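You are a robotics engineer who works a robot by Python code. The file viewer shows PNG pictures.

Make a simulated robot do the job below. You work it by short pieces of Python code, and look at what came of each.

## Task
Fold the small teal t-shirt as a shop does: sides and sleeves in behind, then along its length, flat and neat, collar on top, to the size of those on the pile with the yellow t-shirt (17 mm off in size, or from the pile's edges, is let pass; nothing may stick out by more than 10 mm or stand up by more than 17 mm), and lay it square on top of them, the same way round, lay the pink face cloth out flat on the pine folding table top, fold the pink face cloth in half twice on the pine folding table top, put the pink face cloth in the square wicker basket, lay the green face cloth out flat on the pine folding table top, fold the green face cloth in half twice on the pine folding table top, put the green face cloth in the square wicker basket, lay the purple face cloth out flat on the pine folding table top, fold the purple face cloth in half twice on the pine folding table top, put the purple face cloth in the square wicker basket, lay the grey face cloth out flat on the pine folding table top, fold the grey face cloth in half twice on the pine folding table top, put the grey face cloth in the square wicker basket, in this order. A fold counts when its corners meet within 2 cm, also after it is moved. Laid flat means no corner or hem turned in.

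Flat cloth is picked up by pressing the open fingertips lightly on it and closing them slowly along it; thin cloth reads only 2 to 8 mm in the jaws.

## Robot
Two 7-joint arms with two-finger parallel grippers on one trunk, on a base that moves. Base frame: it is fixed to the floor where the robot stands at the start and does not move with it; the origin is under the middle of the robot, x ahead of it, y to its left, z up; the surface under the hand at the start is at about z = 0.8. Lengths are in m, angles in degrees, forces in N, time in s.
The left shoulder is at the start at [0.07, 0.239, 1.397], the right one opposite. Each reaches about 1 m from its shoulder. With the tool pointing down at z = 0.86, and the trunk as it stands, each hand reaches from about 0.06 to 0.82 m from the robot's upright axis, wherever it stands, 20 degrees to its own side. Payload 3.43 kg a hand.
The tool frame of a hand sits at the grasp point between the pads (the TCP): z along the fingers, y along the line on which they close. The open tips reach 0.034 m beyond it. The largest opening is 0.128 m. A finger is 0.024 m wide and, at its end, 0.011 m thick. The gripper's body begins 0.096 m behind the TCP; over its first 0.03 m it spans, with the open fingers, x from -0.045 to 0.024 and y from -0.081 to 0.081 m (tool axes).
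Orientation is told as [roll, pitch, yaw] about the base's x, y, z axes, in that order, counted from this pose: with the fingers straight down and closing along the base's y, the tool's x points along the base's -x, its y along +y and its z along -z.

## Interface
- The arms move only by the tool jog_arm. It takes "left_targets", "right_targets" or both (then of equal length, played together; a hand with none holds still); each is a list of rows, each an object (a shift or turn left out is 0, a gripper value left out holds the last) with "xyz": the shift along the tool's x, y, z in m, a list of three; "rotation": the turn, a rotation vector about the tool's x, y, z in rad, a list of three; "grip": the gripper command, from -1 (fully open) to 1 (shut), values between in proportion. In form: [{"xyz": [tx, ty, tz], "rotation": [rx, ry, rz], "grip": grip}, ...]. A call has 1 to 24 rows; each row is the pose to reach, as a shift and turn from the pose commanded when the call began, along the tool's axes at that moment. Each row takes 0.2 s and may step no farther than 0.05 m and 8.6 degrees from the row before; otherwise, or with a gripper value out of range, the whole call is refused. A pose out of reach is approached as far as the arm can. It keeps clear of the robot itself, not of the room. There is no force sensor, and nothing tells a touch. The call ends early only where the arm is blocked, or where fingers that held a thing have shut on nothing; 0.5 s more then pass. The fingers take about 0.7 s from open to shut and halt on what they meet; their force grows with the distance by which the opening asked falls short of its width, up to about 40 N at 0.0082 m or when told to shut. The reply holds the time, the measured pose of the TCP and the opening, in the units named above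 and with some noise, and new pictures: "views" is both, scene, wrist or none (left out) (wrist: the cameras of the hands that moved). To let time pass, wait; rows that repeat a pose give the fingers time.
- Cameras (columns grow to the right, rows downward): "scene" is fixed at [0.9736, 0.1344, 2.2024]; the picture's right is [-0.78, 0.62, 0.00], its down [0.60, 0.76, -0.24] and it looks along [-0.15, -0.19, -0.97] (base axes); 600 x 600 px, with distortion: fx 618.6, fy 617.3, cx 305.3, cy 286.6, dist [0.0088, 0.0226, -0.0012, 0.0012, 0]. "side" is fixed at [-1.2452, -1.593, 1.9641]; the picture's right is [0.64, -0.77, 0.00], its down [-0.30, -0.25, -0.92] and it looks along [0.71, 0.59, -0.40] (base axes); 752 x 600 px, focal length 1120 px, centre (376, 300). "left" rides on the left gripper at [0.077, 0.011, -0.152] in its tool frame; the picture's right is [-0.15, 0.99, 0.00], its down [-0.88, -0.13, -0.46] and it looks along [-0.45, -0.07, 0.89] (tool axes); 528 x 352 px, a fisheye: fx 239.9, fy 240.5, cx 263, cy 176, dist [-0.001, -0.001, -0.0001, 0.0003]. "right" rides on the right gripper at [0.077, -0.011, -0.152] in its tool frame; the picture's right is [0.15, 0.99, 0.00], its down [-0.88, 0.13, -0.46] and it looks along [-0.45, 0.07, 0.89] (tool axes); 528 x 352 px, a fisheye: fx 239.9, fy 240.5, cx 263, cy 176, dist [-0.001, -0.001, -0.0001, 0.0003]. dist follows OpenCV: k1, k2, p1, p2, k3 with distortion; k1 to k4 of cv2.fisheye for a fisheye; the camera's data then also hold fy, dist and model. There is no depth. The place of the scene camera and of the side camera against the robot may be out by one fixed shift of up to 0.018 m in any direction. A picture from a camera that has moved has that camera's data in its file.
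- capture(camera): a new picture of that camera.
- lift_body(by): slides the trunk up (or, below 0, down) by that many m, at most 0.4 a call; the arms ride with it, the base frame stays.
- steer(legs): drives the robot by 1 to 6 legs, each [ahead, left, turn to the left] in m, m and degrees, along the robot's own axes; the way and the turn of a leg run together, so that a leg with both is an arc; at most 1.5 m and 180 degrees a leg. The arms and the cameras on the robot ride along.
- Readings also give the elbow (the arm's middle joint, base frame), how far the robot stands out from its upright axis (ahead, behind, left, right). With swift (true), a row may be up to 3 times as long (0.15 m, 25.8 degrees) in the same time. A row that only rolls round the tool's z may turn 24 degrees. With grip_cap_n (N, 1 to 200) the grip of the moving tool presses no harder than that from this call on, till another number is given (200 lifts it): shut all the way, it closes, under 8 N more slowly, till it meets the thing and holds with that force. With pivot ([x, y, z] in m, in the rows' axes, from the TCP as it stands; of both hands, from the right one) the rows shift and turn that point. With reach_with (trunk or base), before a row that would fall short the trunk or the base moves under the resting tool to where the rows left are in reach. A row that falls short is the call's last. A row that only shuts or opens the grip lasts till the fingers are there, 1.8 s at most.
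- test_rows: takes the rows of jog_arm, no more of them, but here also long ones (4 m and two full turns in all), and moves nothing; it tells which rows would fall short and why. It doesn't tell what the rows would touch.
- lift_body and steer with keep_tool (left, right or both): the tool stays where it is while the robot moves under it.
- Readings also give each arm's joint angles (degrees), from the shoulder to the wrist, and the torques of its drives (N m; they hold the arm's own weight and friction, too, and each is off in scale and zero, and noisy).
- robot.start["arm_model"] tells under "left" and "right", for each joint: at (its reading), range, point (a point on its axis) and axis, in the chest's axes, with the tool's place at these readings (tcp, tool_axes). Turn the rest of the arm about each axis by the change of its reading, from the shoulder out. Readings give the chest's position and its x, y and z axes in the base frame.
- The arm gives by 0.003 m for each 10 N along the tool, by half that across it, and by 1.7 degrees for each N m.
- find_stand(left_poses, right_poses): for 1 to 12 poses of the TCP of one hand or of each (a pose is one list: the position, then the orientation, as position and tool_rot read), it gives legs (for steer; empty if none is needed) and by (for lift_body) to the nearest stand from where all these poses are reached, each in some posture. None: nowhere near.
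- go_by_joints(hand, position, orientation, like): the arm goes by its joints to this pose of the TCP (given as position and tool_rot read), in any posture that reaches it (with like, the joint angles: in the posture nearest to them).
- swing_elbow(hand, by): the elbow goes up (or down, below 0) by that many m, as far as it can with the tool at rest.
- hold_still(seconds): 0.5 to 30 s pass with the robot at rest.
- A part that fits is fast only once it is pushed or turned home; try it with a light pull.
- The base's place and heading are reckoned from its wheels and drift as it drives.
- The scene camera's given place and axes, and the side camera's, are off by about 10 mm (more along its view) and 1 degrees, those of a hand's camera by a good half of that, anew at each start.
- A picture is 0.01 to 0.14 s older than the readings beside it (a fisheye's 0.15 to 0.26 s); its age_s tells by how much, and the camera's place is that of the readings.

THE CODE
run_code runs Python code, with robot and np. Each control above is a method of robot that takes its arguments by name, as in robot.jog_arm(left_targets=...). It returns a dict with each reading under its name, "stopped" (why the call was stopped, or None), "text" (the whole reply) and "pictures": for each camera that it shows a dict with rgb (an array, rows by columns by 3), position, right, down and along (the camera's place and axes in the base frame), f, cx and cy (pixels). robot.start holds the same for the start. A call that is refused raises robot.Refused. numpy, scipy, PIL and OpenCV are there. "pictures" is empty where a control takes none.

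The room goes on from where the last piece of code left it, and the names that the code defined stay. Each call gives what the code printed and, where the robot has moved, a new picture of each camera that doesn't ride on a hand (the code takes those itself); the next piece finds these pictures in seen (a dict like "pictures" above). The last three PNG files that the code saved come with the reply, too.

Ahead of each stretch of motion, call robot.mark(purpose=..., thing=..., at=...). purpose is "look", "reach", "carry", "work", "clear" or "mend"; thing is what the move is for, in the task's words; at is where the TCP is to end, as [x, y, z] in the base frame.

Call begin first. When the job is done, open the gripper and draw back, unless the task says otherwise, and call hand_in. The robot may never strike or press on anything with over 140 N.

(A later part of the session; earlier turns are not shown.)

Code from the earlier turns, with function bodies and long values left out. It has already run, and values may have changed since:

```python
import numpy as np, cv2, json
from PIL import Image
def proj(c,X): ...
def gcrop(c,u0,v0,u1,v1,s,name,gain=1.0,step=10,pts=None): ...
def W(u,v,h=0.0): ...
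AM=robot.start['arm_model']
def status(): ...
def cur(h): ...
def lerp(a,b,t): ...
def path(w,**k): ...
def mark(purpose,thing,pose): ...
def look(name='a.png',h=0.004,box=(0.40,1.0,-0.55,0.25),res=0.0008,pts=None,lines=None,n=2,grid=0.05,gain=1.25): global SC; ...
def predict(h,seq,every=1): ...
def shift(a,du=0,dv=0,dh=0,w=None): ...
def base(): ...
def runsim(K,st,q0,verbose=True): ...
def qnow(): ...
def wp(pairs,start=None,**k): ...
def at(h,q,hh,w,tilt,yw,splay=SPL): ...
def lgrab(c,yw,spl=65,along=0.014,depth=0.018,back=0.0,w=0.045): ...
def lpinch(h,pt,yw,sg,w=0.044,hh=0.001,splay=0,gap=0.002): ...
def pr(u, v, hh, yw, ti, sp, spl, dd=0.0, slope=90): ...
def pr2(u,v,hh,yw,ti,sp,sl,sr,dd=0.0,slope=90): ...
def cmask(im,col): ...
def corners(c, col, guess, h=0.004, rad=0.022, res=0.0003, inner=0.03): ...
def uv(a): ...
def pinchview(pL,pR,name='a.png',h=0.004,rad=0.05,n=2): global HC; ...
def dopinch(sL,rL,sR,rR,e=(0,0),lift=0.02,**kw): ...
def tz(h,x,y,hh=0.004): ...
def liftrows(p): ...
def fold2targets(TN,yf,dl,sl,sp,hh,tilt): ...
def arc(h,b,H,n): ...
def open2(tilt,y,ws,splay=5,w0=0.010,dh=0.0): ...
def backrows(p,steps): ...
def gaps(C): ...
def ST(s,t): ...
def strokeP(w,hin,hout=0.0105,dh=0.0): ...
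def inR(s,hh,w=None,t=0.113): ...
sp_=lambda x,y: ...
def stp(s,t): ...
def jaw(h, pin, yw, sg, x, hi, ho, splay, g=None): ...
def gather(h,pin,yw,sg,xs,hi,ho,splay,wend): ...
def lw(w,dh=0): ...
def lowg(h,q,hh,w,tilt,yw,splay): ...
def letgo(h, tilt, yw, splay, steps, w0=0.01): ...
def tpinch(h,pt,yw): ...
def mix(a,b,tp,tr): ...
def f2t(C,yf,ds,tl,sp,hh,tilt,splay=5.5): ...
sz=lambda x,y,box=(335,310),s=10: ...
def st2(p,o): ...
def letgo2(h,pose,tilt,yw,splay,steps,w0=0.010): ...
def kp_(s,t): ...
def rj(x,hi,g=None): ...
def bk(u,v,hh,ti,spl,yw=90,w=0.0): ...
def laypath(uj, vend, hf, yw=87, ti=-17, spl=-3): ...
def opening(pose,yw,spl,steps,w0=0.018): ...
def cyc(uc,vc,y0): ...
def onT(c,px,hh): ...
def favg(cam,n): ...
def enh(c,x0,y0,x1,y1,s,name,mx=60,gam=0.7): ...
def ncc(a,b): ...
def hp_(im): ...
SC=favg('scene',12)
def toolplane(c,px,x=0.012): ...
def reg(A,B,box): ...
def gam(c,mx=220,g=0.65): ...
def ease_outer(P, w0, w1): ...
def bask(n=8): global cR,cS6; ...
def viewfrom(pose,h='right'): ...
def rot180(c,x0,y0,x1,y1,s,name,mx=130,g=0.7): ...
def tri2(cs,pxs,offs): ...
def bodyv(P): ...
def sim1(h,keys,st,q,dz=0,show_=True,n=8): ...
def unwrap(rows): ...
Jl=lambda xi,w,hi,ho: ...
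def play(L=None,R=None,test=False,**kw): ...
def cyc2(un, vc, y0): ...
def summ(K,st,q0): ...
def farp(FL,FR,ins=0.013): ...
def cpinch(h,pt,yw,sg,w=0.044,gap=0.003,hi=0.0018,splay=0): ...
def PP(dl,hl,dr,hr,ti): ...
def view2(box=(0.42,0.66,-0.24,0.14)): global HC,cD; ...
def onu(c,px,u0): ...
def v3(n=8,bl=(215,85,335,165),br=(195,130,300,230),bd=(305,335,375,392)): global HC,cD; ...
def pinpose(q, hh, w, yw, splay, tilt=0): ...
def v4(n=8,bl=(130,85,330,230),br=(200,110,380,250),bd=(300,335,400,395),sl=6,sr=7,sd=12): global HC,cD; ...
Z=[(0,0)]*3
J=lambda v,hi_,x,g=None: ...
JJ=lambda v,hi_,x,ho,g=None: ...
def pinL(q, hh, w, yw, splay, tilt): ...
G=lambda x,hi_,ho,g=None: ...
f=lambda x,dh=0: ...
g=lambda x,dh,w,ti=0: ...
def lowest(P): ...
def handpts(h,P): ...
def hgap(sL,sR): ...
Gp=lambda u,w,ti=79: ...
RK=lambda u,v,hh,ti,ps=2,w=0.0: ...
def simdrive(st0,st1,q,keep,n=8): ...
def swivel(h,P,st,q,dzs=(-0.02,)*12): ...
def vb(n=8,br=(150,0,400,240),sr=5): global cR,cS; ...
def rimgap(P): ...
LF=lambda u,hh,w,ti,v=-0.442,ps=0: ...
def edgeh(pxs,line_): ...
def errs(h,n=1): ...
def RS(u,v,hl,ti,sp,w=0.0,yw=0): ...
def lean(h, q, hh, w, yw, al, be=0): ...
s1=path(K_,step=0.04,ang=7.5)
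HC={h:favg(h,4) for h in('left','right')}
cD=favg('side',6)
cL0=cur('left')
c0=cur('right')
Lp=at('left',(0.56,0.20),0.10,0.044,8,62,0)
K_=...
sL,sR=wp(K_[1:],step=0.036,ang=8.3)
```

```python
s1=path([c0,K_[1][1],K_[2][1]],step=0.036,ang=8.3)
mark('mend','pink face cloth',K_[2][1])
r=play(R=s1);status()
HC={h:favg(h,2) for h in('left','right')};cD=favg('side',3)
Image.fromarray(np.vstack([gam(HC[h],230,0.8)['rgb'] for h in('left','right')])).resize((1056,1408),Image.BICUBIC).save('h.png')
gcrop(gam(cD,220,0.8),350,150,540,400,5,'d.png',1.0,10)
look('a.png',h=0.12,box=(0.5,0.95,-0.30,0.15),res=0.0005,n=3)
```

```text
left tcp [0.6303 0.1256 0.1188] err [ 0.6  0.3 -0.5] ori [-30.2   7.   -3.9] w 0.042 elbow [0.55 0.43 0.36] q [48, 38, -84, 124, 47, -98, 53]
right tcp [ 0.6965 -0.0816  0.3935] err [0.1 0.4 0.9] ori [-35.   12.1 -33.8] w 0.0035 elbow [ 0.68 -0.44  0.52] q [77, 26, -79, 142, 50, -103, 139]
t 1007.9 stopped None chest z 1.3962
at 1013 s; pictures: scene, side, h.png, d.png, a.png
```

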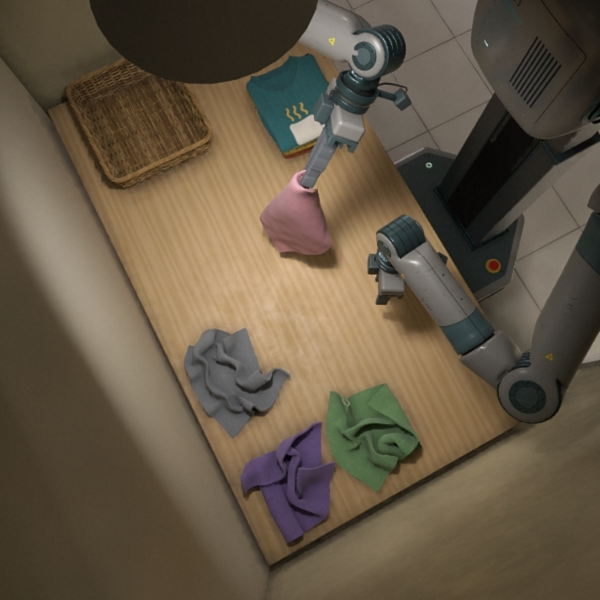

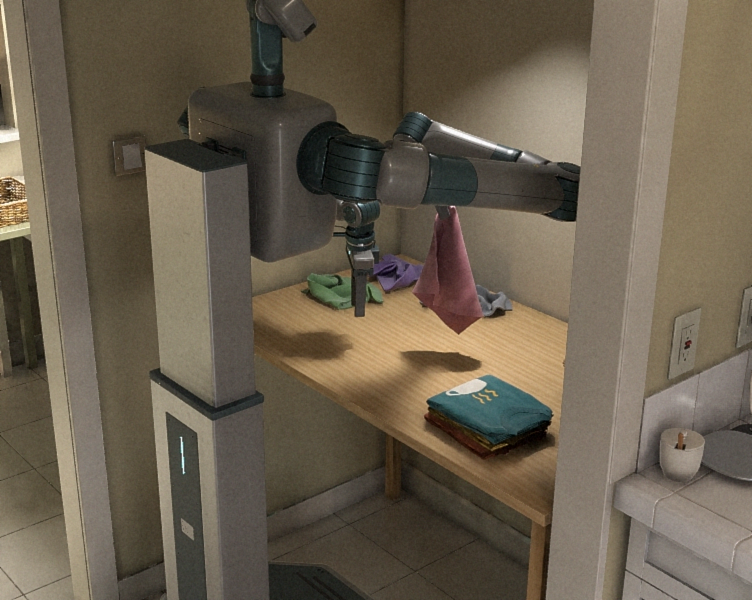

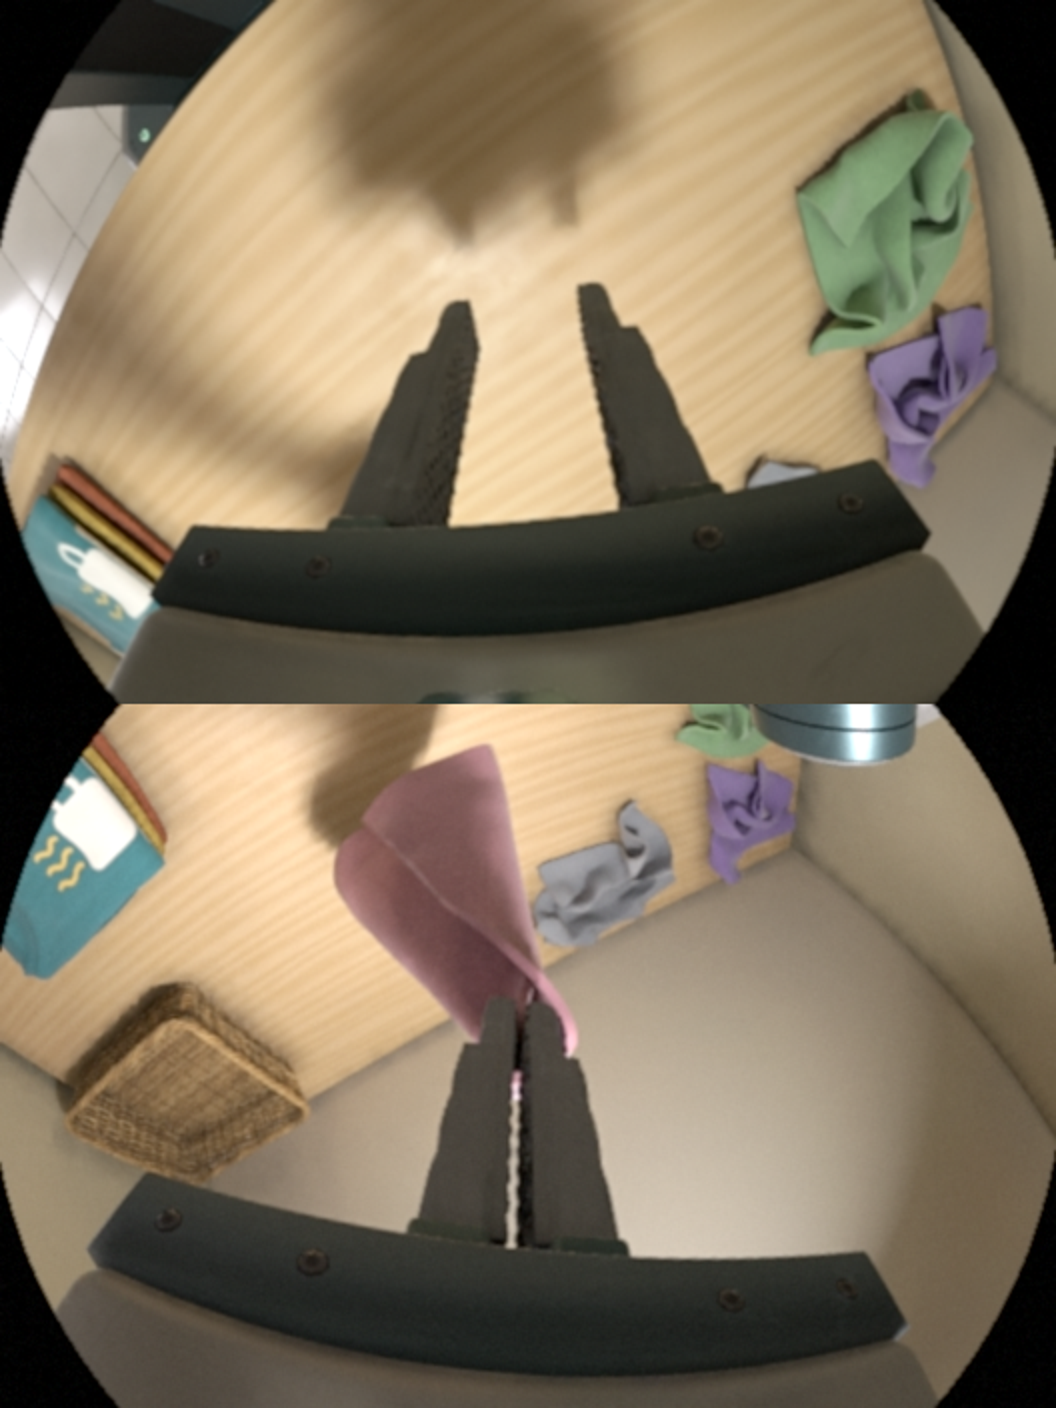

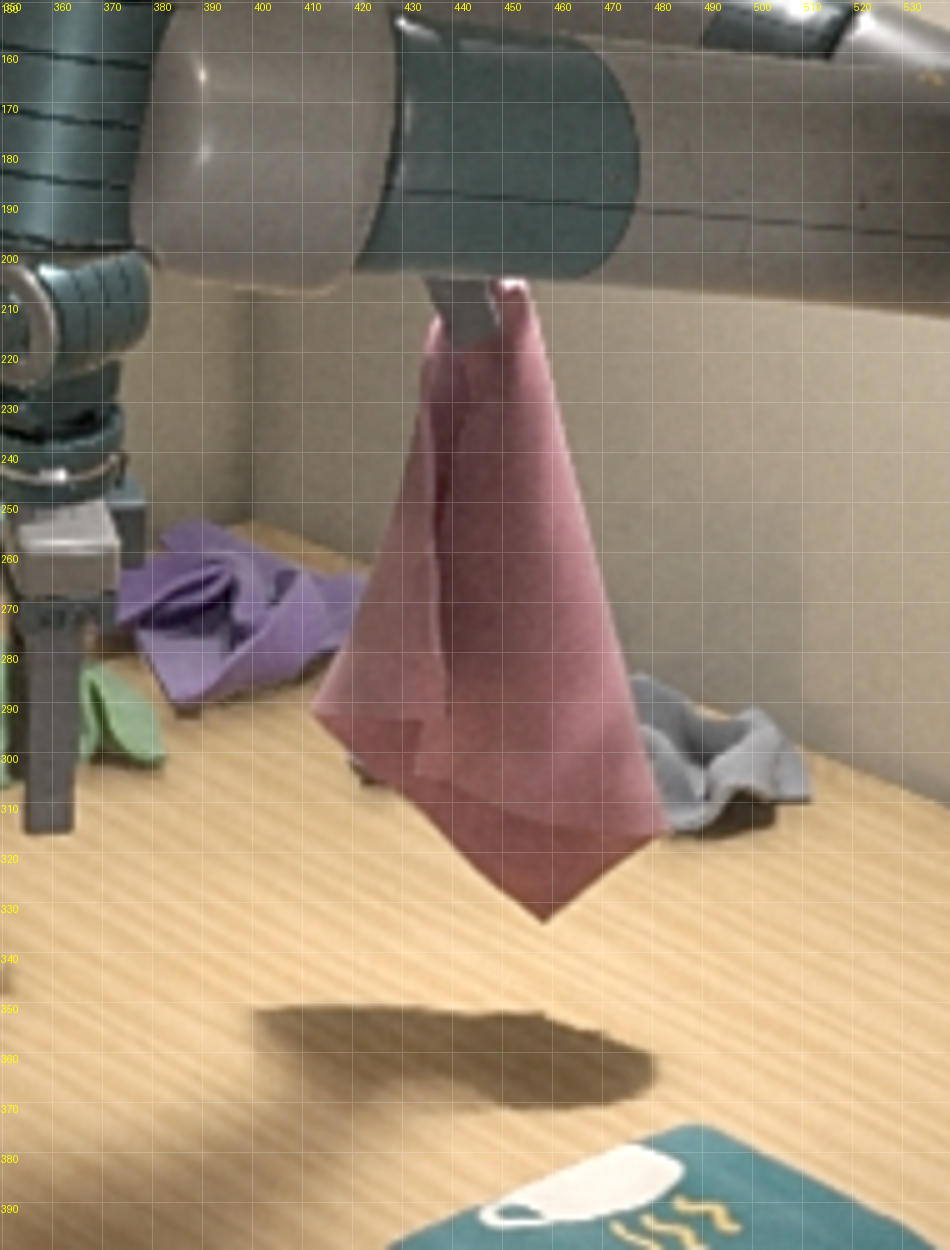

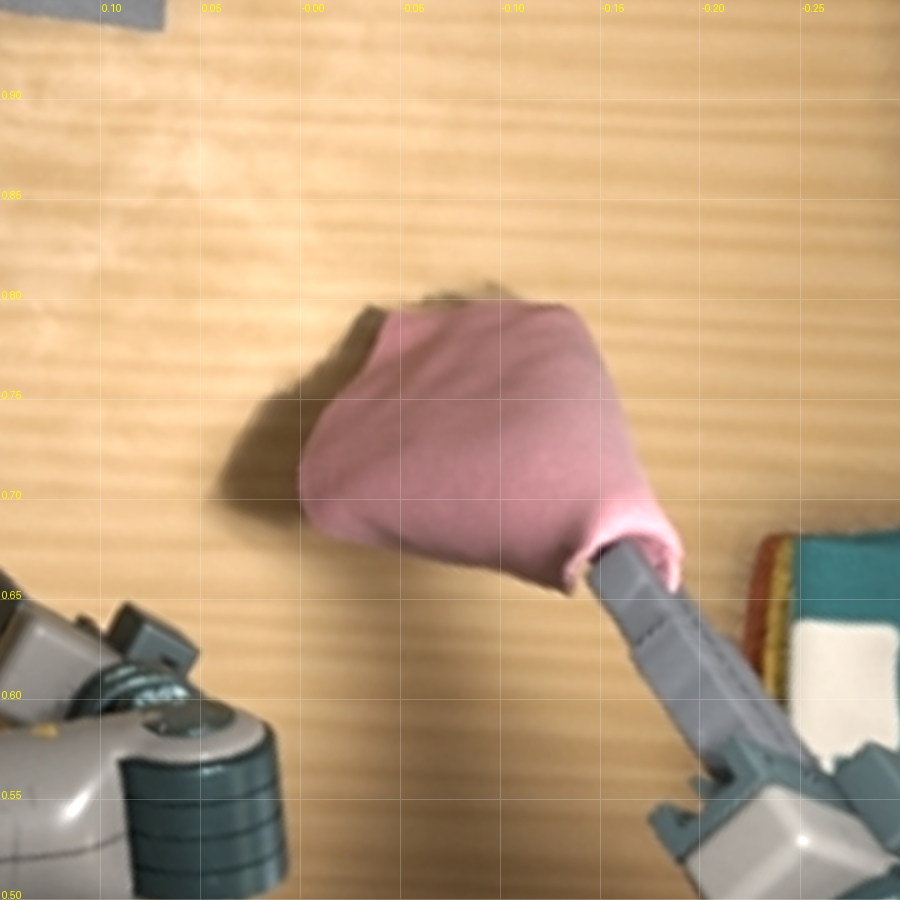

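```python
c0=cur('right')
K_=[c0,lean('right',(0.725,-0.082),0.31,0,-126,33,3),lean('right',(0.84,-0.14),0.20,0,-126,27,-9),lean('right',(0.975,-0.205),0.05,0,-126,24,-9)]
s1=path(K_,step=0.032,ang=7);predict('right',s1);print(len(s1),hgap([cur('left')],s1).min())
runsim([('k%d'%i,(cur('left'),k)) for i,k in enumerate(K_)],base(),qnow())
mark('mend','pink face cloth',K_[-1])
r=play(R=s1);status()
HC={h:favg(h,4) for h in('left','right')};cD=favg('side',6)
Image.fromarray(np.vstack([gam(HC[h],230,0.8)['rgb'] for h in('left','right')])).resize((1056,1408),Image.BICUBIC).save('h.png')
gcrop(gam(cD,220,0.8),420,290,570,390,8,'d.png',1.0,10)
look('a.png',h=0.012,box=(0.62,1.02,-0.32,0.08),res=0.0004,n=8,grid=0.02)
```

```text
right elbow v range -0.44 -0.4 h min 0.42 end [ 0.66 -0.4   0.42] q [64, 20, -94, 69, 44, -66, 102] res 0.0
15 0.095
k0     | l el [0.55 0.43 0.36] q [48, 38, -84, 124, 47, -98, 53]  | r el [ 0.68 -0.44  0.52] q [77, 26, -80, 142, 50, -103, 139]  gap 0.159
k1     | l el [0.55 0.43 0.36] q [48, 38, -84, 124, 47, -98, 53]  | r el [ 0.68 -0.41  0.49] q [74, 22, -86, 137, 45, -108, 141]  gap 0.118
k2     | l el [0.55 0.43 0.36] q [48, 38, -84, 124, 47, -98, 53]  | r el [ 0.67 -0.43  0.47] q [71, 24, -92, 110, 43, -95, 125]  gap 0.141
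k3     | l el [0.55 0.43 0.36] q [48, 38, -84, 124, 47, -98, 53]  | r el [ 0.66 -0.4   0.42] q [64, 20, -94, 70, 44, -66, 103]  gap 0.271
left tcp [0.6303 0.1256 0.1189] err [ 0.6  0.3 -0.4] ori [-30.2   7.   -3.9] w 0.042 elbow [0.55 0.43 0.36] q [49, 38, -84, 125, 47, -99, 54]
right tcp [ 0.9616 -0.1997  0.0811] err [0.3 0.  0.4] ori [-36.   -9.1 -24.1] w 0.0035 elbow [ 0.66 -0.4   0.42] q [65, 20, -95, 71, 44, -66, 104]
t 1016.3 stopped None chest z 1.3951
at 1016 s; pictures: scene, side, h.png, d.png, a.png
```

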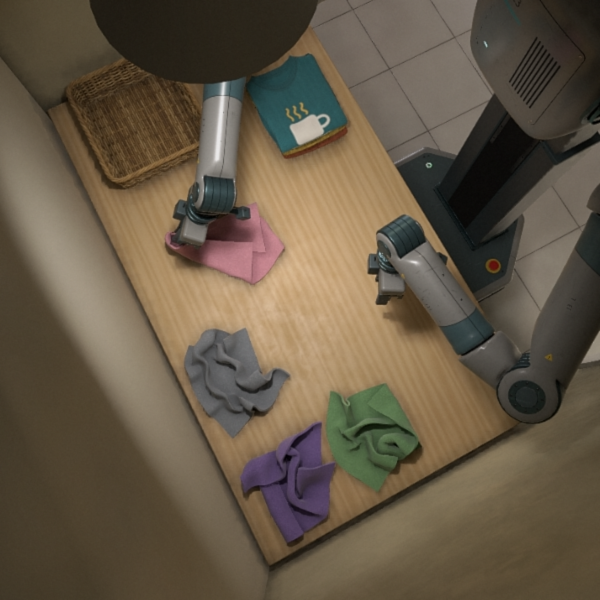

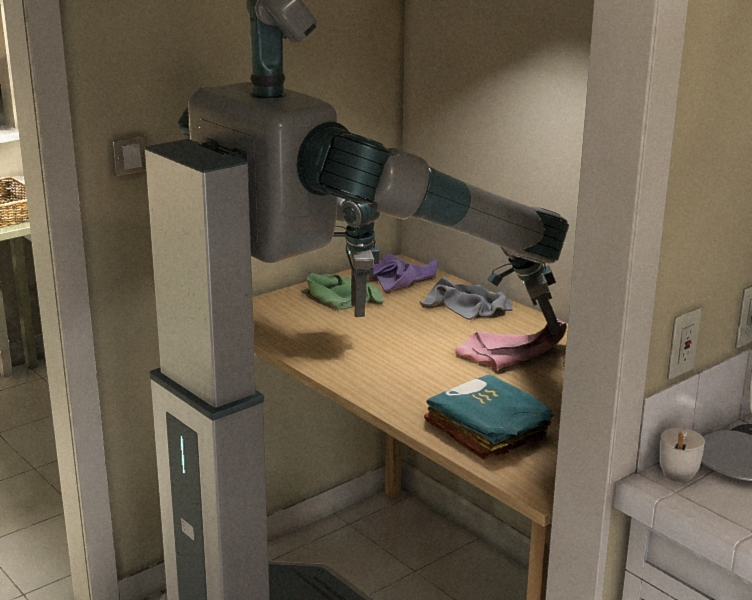

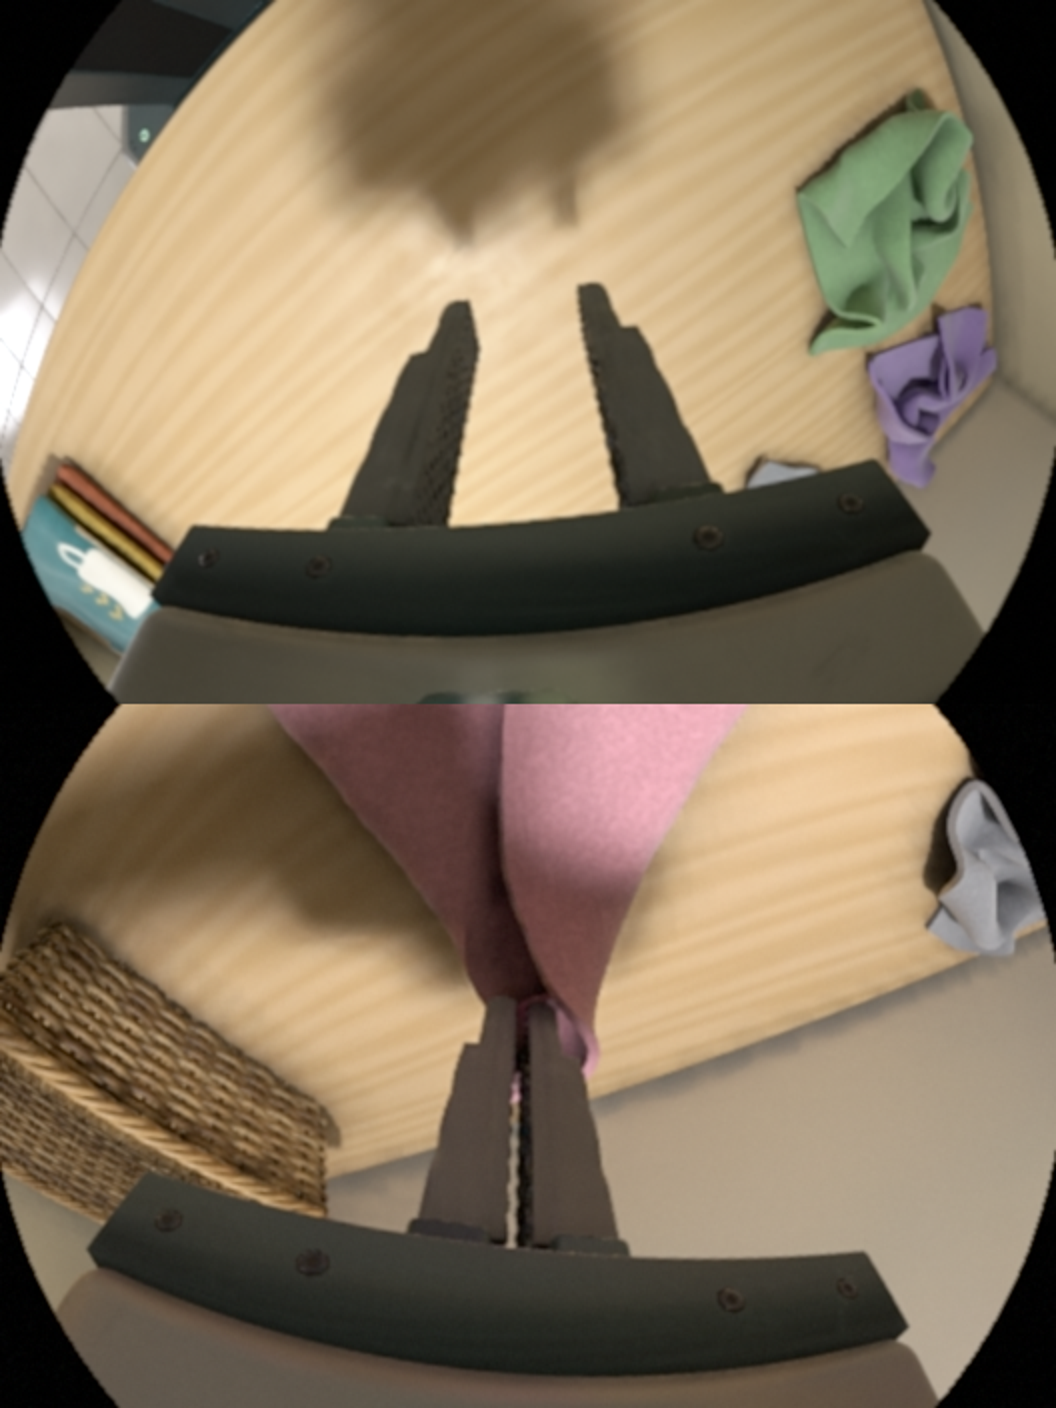

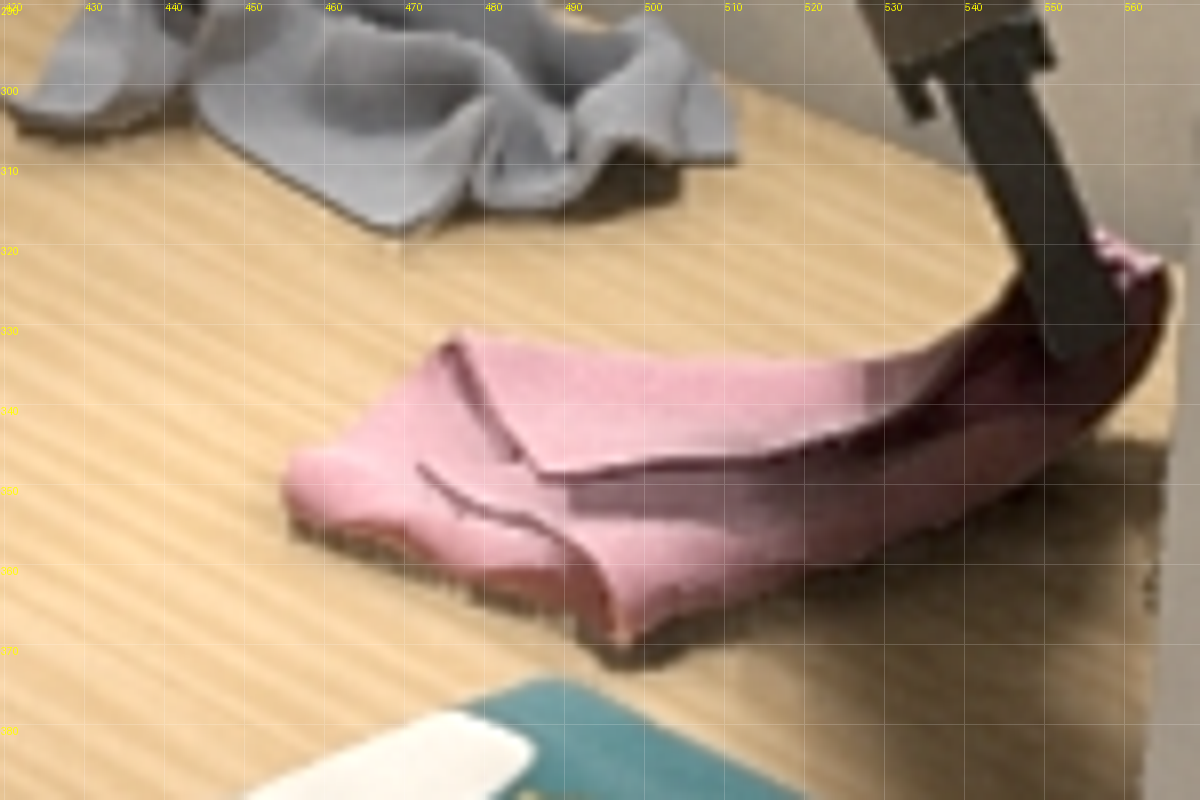

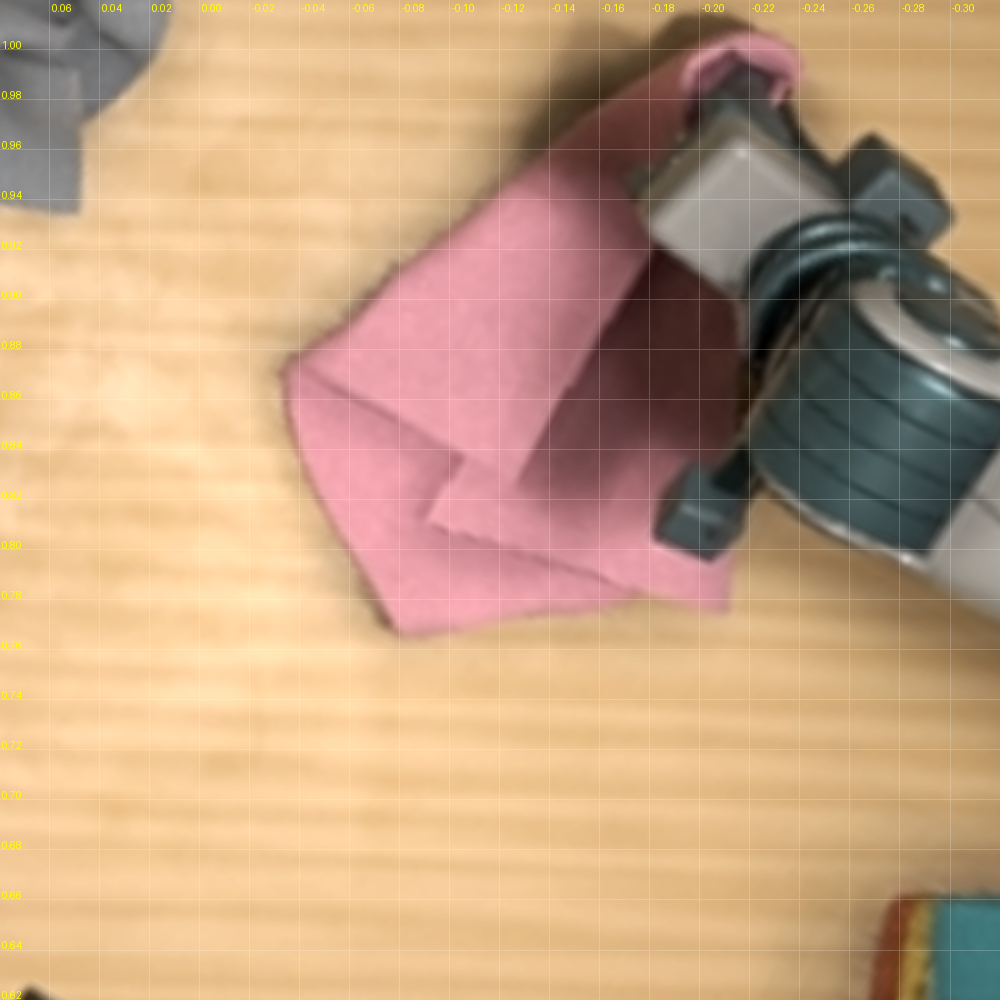

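```python
def sp(u,v,hh=0.012): return proj(SC,W(u,v,hh))[0]
Z2=[(0,0),(0,0)]
print('k3',tri2([SC,cD],[sp(0.826,-0.1265),(487,348.7)],Z2),'k1',tri2([SC,cD],[sp(0.811,-0.0915),(471.5,347.3)],Z2),'Lfold',tri2([SC,cD],[sp(0.875,-0.034),(476,331.5)],Z2),'Rfold',tri2([SC,cD],[sp(0.775,-0.211),(497,369)],Z2))
print('K1 grey',tri2([SC,cD],[sp(0.9345,0.048),(468.5,318.3)],Z2))
def curveh(c1,pts1,c2,line2):
    L_=np.array(line2,float)
    for px in pts1:
        best=None
        for hh in np.arange(0,0.09,0.0005):
            X_=onT(c1,px,hh);p=proj(c2,W(*X_))[0];d=abs(np.interp(p[0],L_[:,0],L_[:,1])-p[1])
            if best is None or d<best[0]: best=(d,X_.round(4),p.round(1))
        print(best[1],best[2],round(best[0],2))
curveh(SC,[sp(0.84,-0.134),sp(0.86,-0.1455),sp(0.88,-0.157),sp(0.90,-0.1695)],cD,[(487,348.7),(495,347.7),(502,346.7),(510,346.5),(516,346.2),(522,344.5),(530,341.5),(536,337)])
gcrop(gam(favg('side',20),200,0.8),465,325,545,372,15,'d.png',1.0,5)
```

```text
k3 (array([ 0.8265, -0.1255,  0.016 ]), [0.0003, 0.0003]) k1 (array([ 0.8104, -0.0909,  0.012 ]), [0.0008, 0.0008]) Lfold (array([ 0.8767, -0.0349,  0.0142]), [0.0021, 0.0021]) Rfold (array([ 0.7746, -0.2109,  0.0114]), [0.0005, 0.0005])
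K1 grey (array([0.9344, 0.047 , 0.0057]), [0.0002, 0.0002])
[ 0.8403 -0.1326  0.0165] [493.1 347.9] 0.01
[ 0.8603 -0.1436  0.018 ] [502.3 346.6] 0.1
[ 0.8802 -0.1553  0.017 ] [511.6 346.3] 0.09
[ 0.9002 -0.1669  0.0195] [520.9 344.7] 0.09
at 1016 s; pictures: d.png
```

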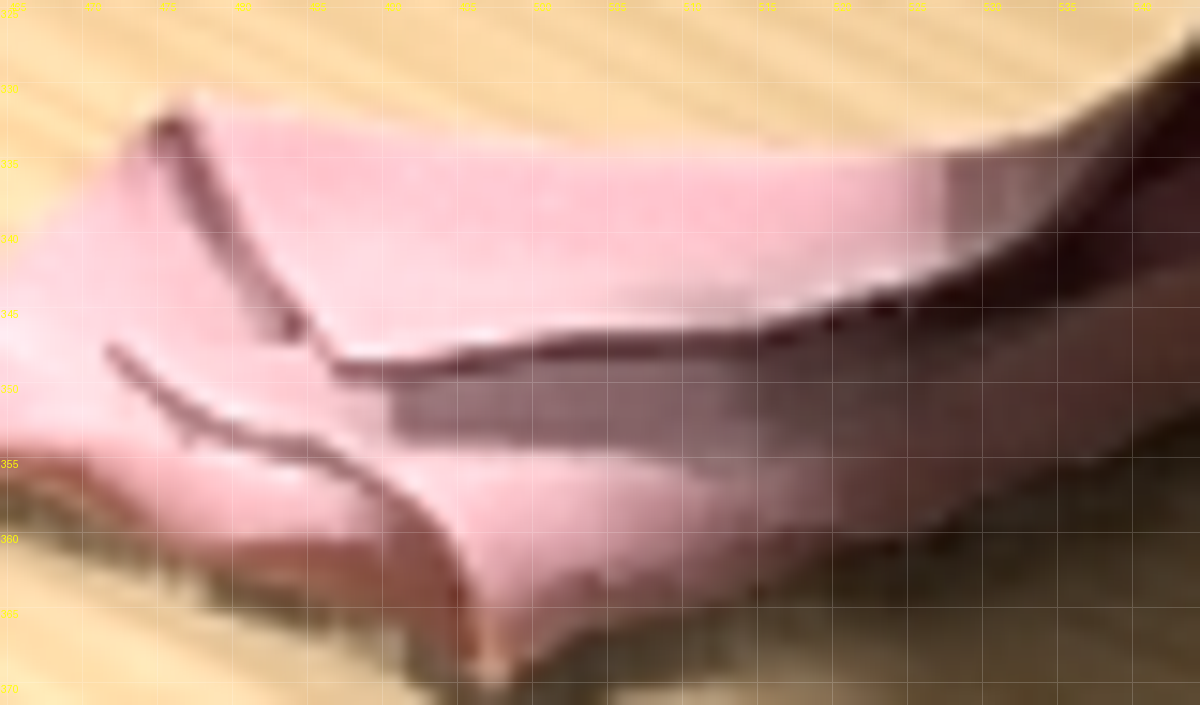

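```python
c0=cur('right');cL0=cur('left')
k3=np.array([0.8265,-0.1255]);YL=61;pt=k3+uv(-29)*0.0125;pinL=pt+uv(YL)*0.033
for spl in (4,8):
    JL=jaw('left',pinL,YL,-1,0.040,0.008,0.0135,spl)
    for yr,al,be in((15,20,12),(0,20,15),(25,16,12)):
        R1=lean('right',(0.985,-0.215),0.05,0,-60,22,4);R2=lean('right',(0.99,-0.225),0.05,0,yr,al,be)
        print(spl,yr,hgap([JL,shift(JL,dh=0.04)],[R2]))
        runsim([('a',(cL0,c0)),('b',(lerp(cL0,shift(JL,dh=0.05),.4),R1)),('c',(JL,R2))][0:3],base(),qnow(),verbose=(yr==15))
```

```text
4 15 [0.043 0.048]
a      | l el [0.55 0.43 0.36] q [48, 38, -84, 124, 47, -98, 53]  | r el [ 0.66 -0.4   0.42] q [64, 20, -95, 70, 44, -66, 103]  gap 0.271
b      | l el [0.6  0.35 0.35] q [51, 25, -80, 106, 53, -92, 47]  | r el [ 0.67 -0.44  0.47] q [72, 25, -108, 69, 63, -45, 31]  gap 0.222
c      | l el [0.63 0.18 0.35] q [53, 2, -76, 58, 58, -74, 25]  | r el [ 0.67 -0.44  0.49] q [76, 26, -116, 65, 84, -33, -59]  gap 0.100
4 0 [0.032 0.037]
4 25 [0.058 0.061]
8 15 [0.051 0.057]
a      | l el [0.55 0.43 0.36] q [48, 38, -84, 124, 47, -98, 53]  | r el [ 0.66 -0.4   0.42] q [64, 20, -95, 70, 44, -66, 103]  gap 0.271
b      | l el [0.6  0.35 0.35] q [51, 26, -80, 107, 51, -91, 47]  | r el [ 0.67 -0.44  0.47] q [72, 25, -108, 69, 63, -45, 31]  gap 0.227
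c      | l el [0.63 0.19 0.34] q [52, 4, -76, 64, 55, -71, 28]  | r el [ 0.67 -0.44  0.49] q [76, 26, -116, 65, 84, -33, -59]  gap 0.109
8 0 [0.041 0.045]
8 25 [0.066 0.069]
at 1016 s; pictures: none, as the robot has not moved
```

```python
JL=jaw('left',pinL,YL,-1,0.040,0.008,0.0135,6);HL=shift(JL,dh=0.04)
R1=lean('right',(0.985,-0.213),0.05,0,-55,21,3);R2=lean('right',(0.992,-0.224),0.05,0,20,18,12)
sR=path([c0,R1,R2],step=0.03,ang=8.3);n=len(sR)
sL=[cL0]*(n-12)+path([cL0,shift(lerp(cL0,HL,0.7),dh=0.012),HL],step=0.035,nmin=12)[-12:]
print(n,len(sL),hgap(sL,sR).min())
mark('mend','pink face cloth',HL)
r=play(sL,sR);status()
HC={h:favg(h,6) for h in('left','right')};cD=favg('side',10)
gcrop(gam(HC['left'],200,0.75),150,50,380,240,6,'e.png',1.0,10)
gcrop(gam(cD,220,0.8),440,300,570,385,9,'d.png',1.0,10)
```

```text
19 19 0.059
left tcp [ 0.8436 -0.1131  0.0843] err [0.6 1.1 0.1] ori [-28.6  -9.5  -1.4] w 0.0389 elbow [0.64 0.2  0.36] q [55, 5, -75, 68, 57, -78, 29]
right tcp [ 0.9821 -0.2313  0.0817] err [ 0.4 -0.2  0.1] ori [109.8  12.1 -17.9] w 0.0032 elbow [ 0.67 -0.44  0.48] q [75, 26, -112, 63, 86, -37, -68]
t 1021.5 stopped None chest z 1.3957
at 1022 s; pictures: scene, side, e.png, d.png
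```

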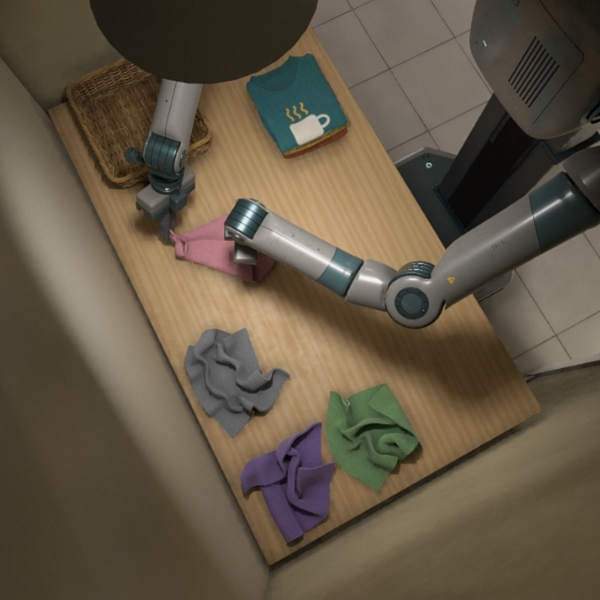

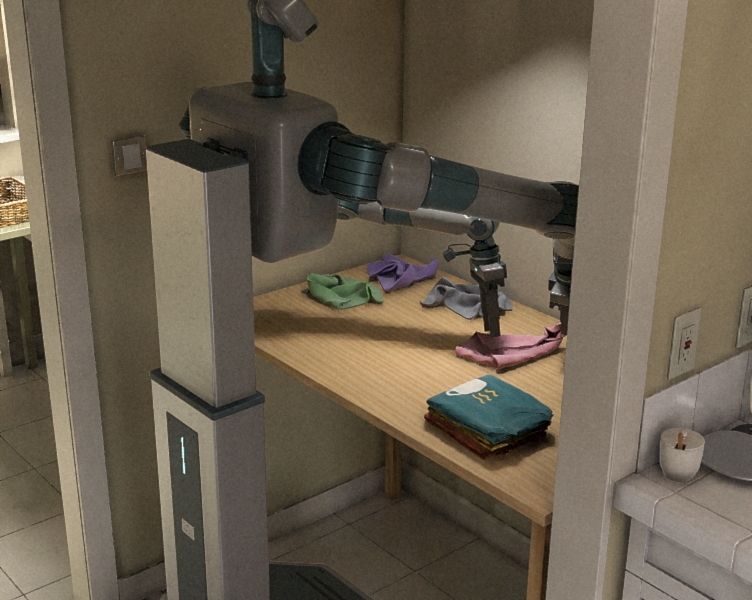

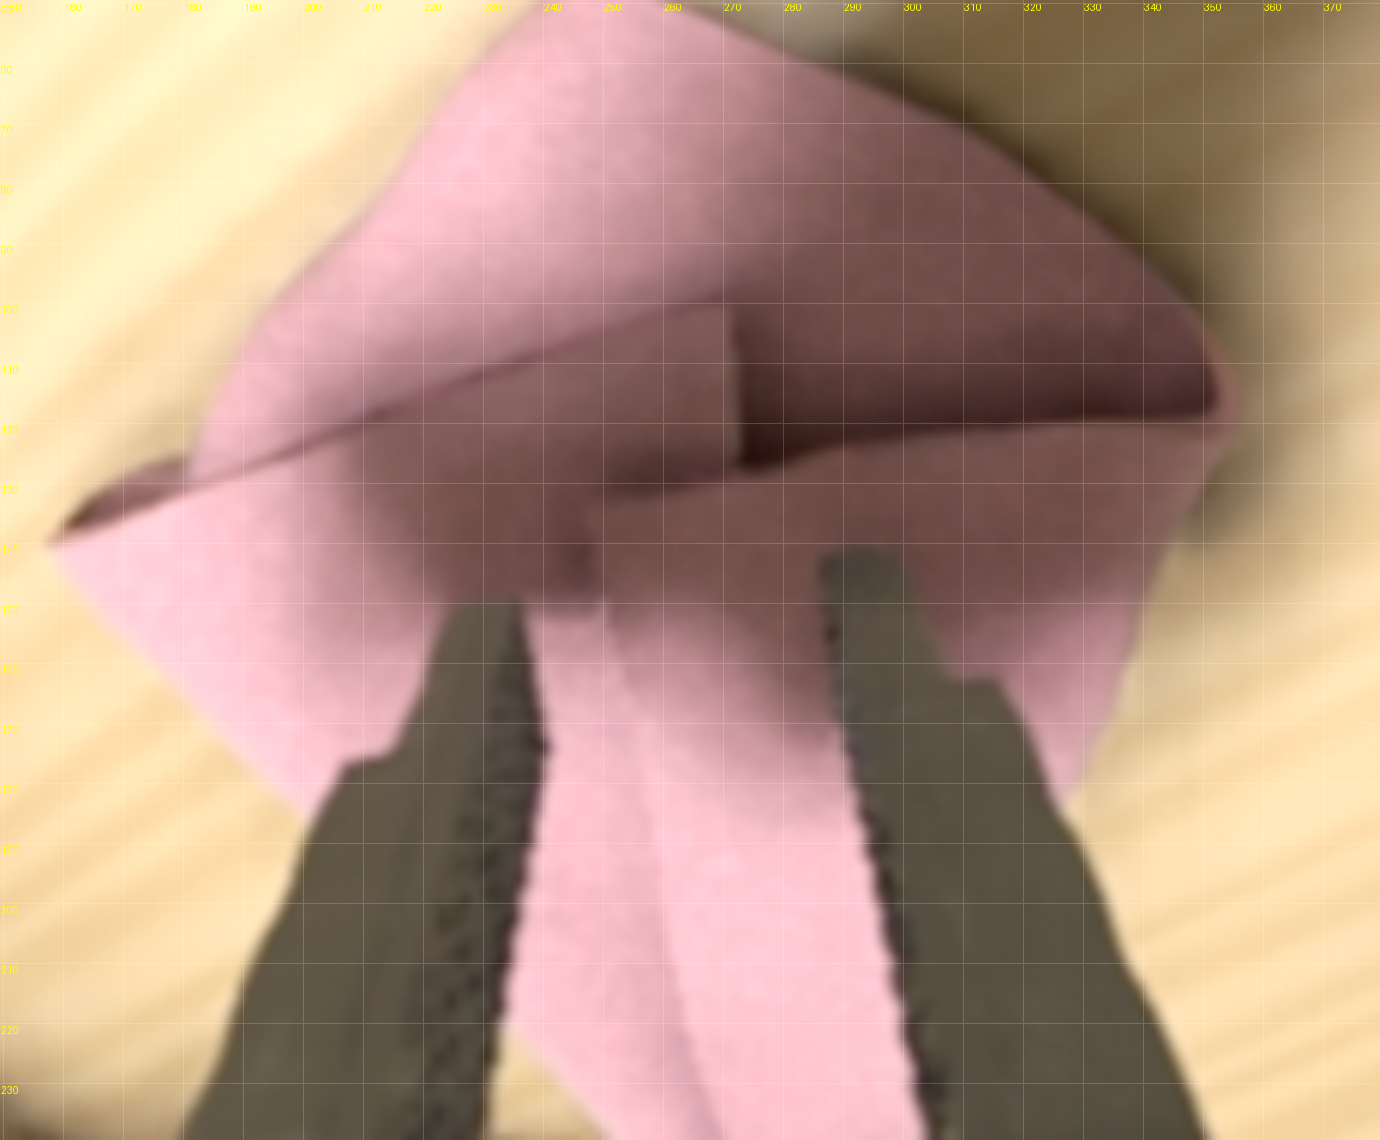

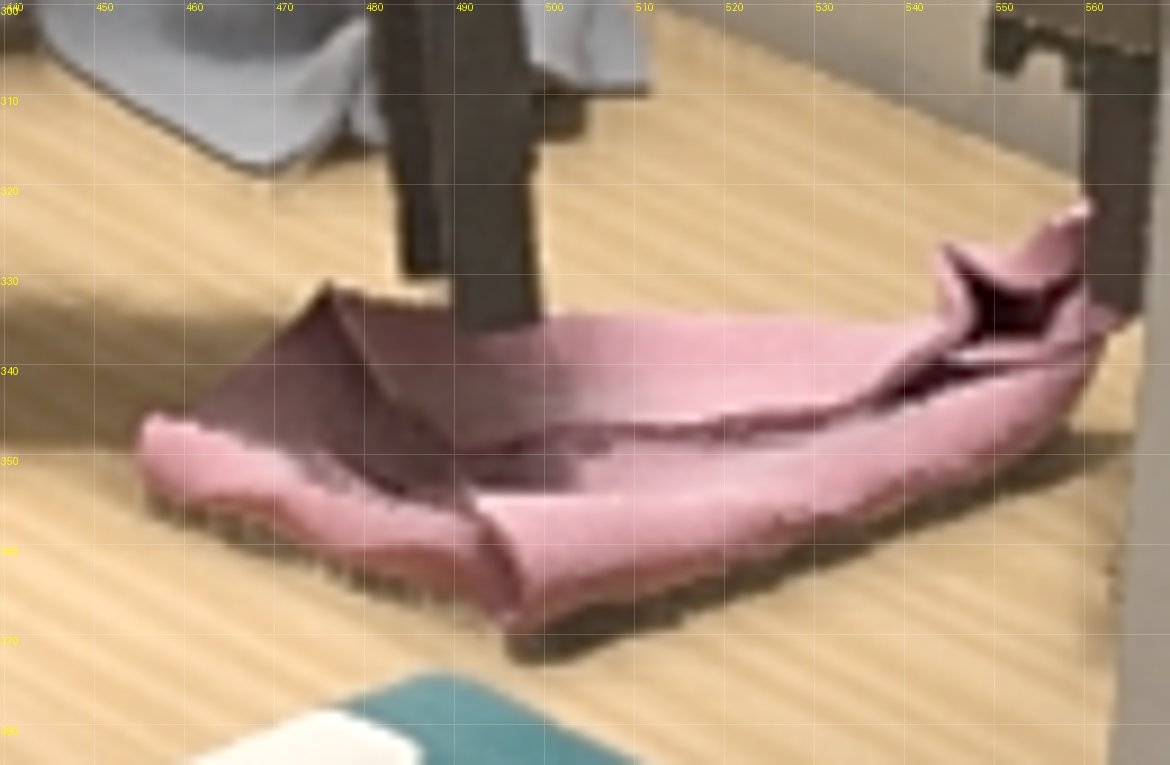

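```python
cL=HC['left'];X3=tri2([cL,cD],[(247.5,133.5),(490,350)],Z2);print(X3)
e0=onT(cL,(247.5,133.5),0.015);e1=onT(cL,(255,175),0.016);print(e0,e1,np.degrees(np.arctan2(*(e1-e0)[[1,0]])),onT(cL,(273,128),0.011))
k3=e0[:2];ye=np.degrees(np.arctan2(*(e1-e0)[[1,0]]));YL=ye+90;pt=k3+uv(ye)*0.012;pinL=pt+uv(YL)*0.034-[0,0.0]
JL=jaw('left',pinL,YL,-1,0.040,0.0075,0.0150,5)
mark('mend','pink face cloth',JL)
r=play(path([cur('left'),shift(JL,dh=0.014),JL],step=0.012)+[JL],None);print(errs('left'),lowest(JL))
HC={h:favg(h,6) for h in('left','right')};cD=favg('side',10)
gcrop(gam(HC['left'],170,0.7),200,100,330,210,10,'e.png',1.0,10)
gcrop(gam(cD,200,0.7),465,320,535,370,16,'d.png',1.0,5)
```

```text
(array([ 0.8298, -0.1323,  0.0139]), [0.0004, 0.0004])
[ 0.82914578 -0.13150015  0.015     ] [ 0.86970266 -0.15451894  0.016     ] -29.577855019656003 [ 0.83956165 -0.10954713  0.011     ]
[0.7 0.5 2. ] [ 0.85120466 -0.09272705  0.00441018]
at 1024 s; pictures: scene, side, e.png, d.png
```

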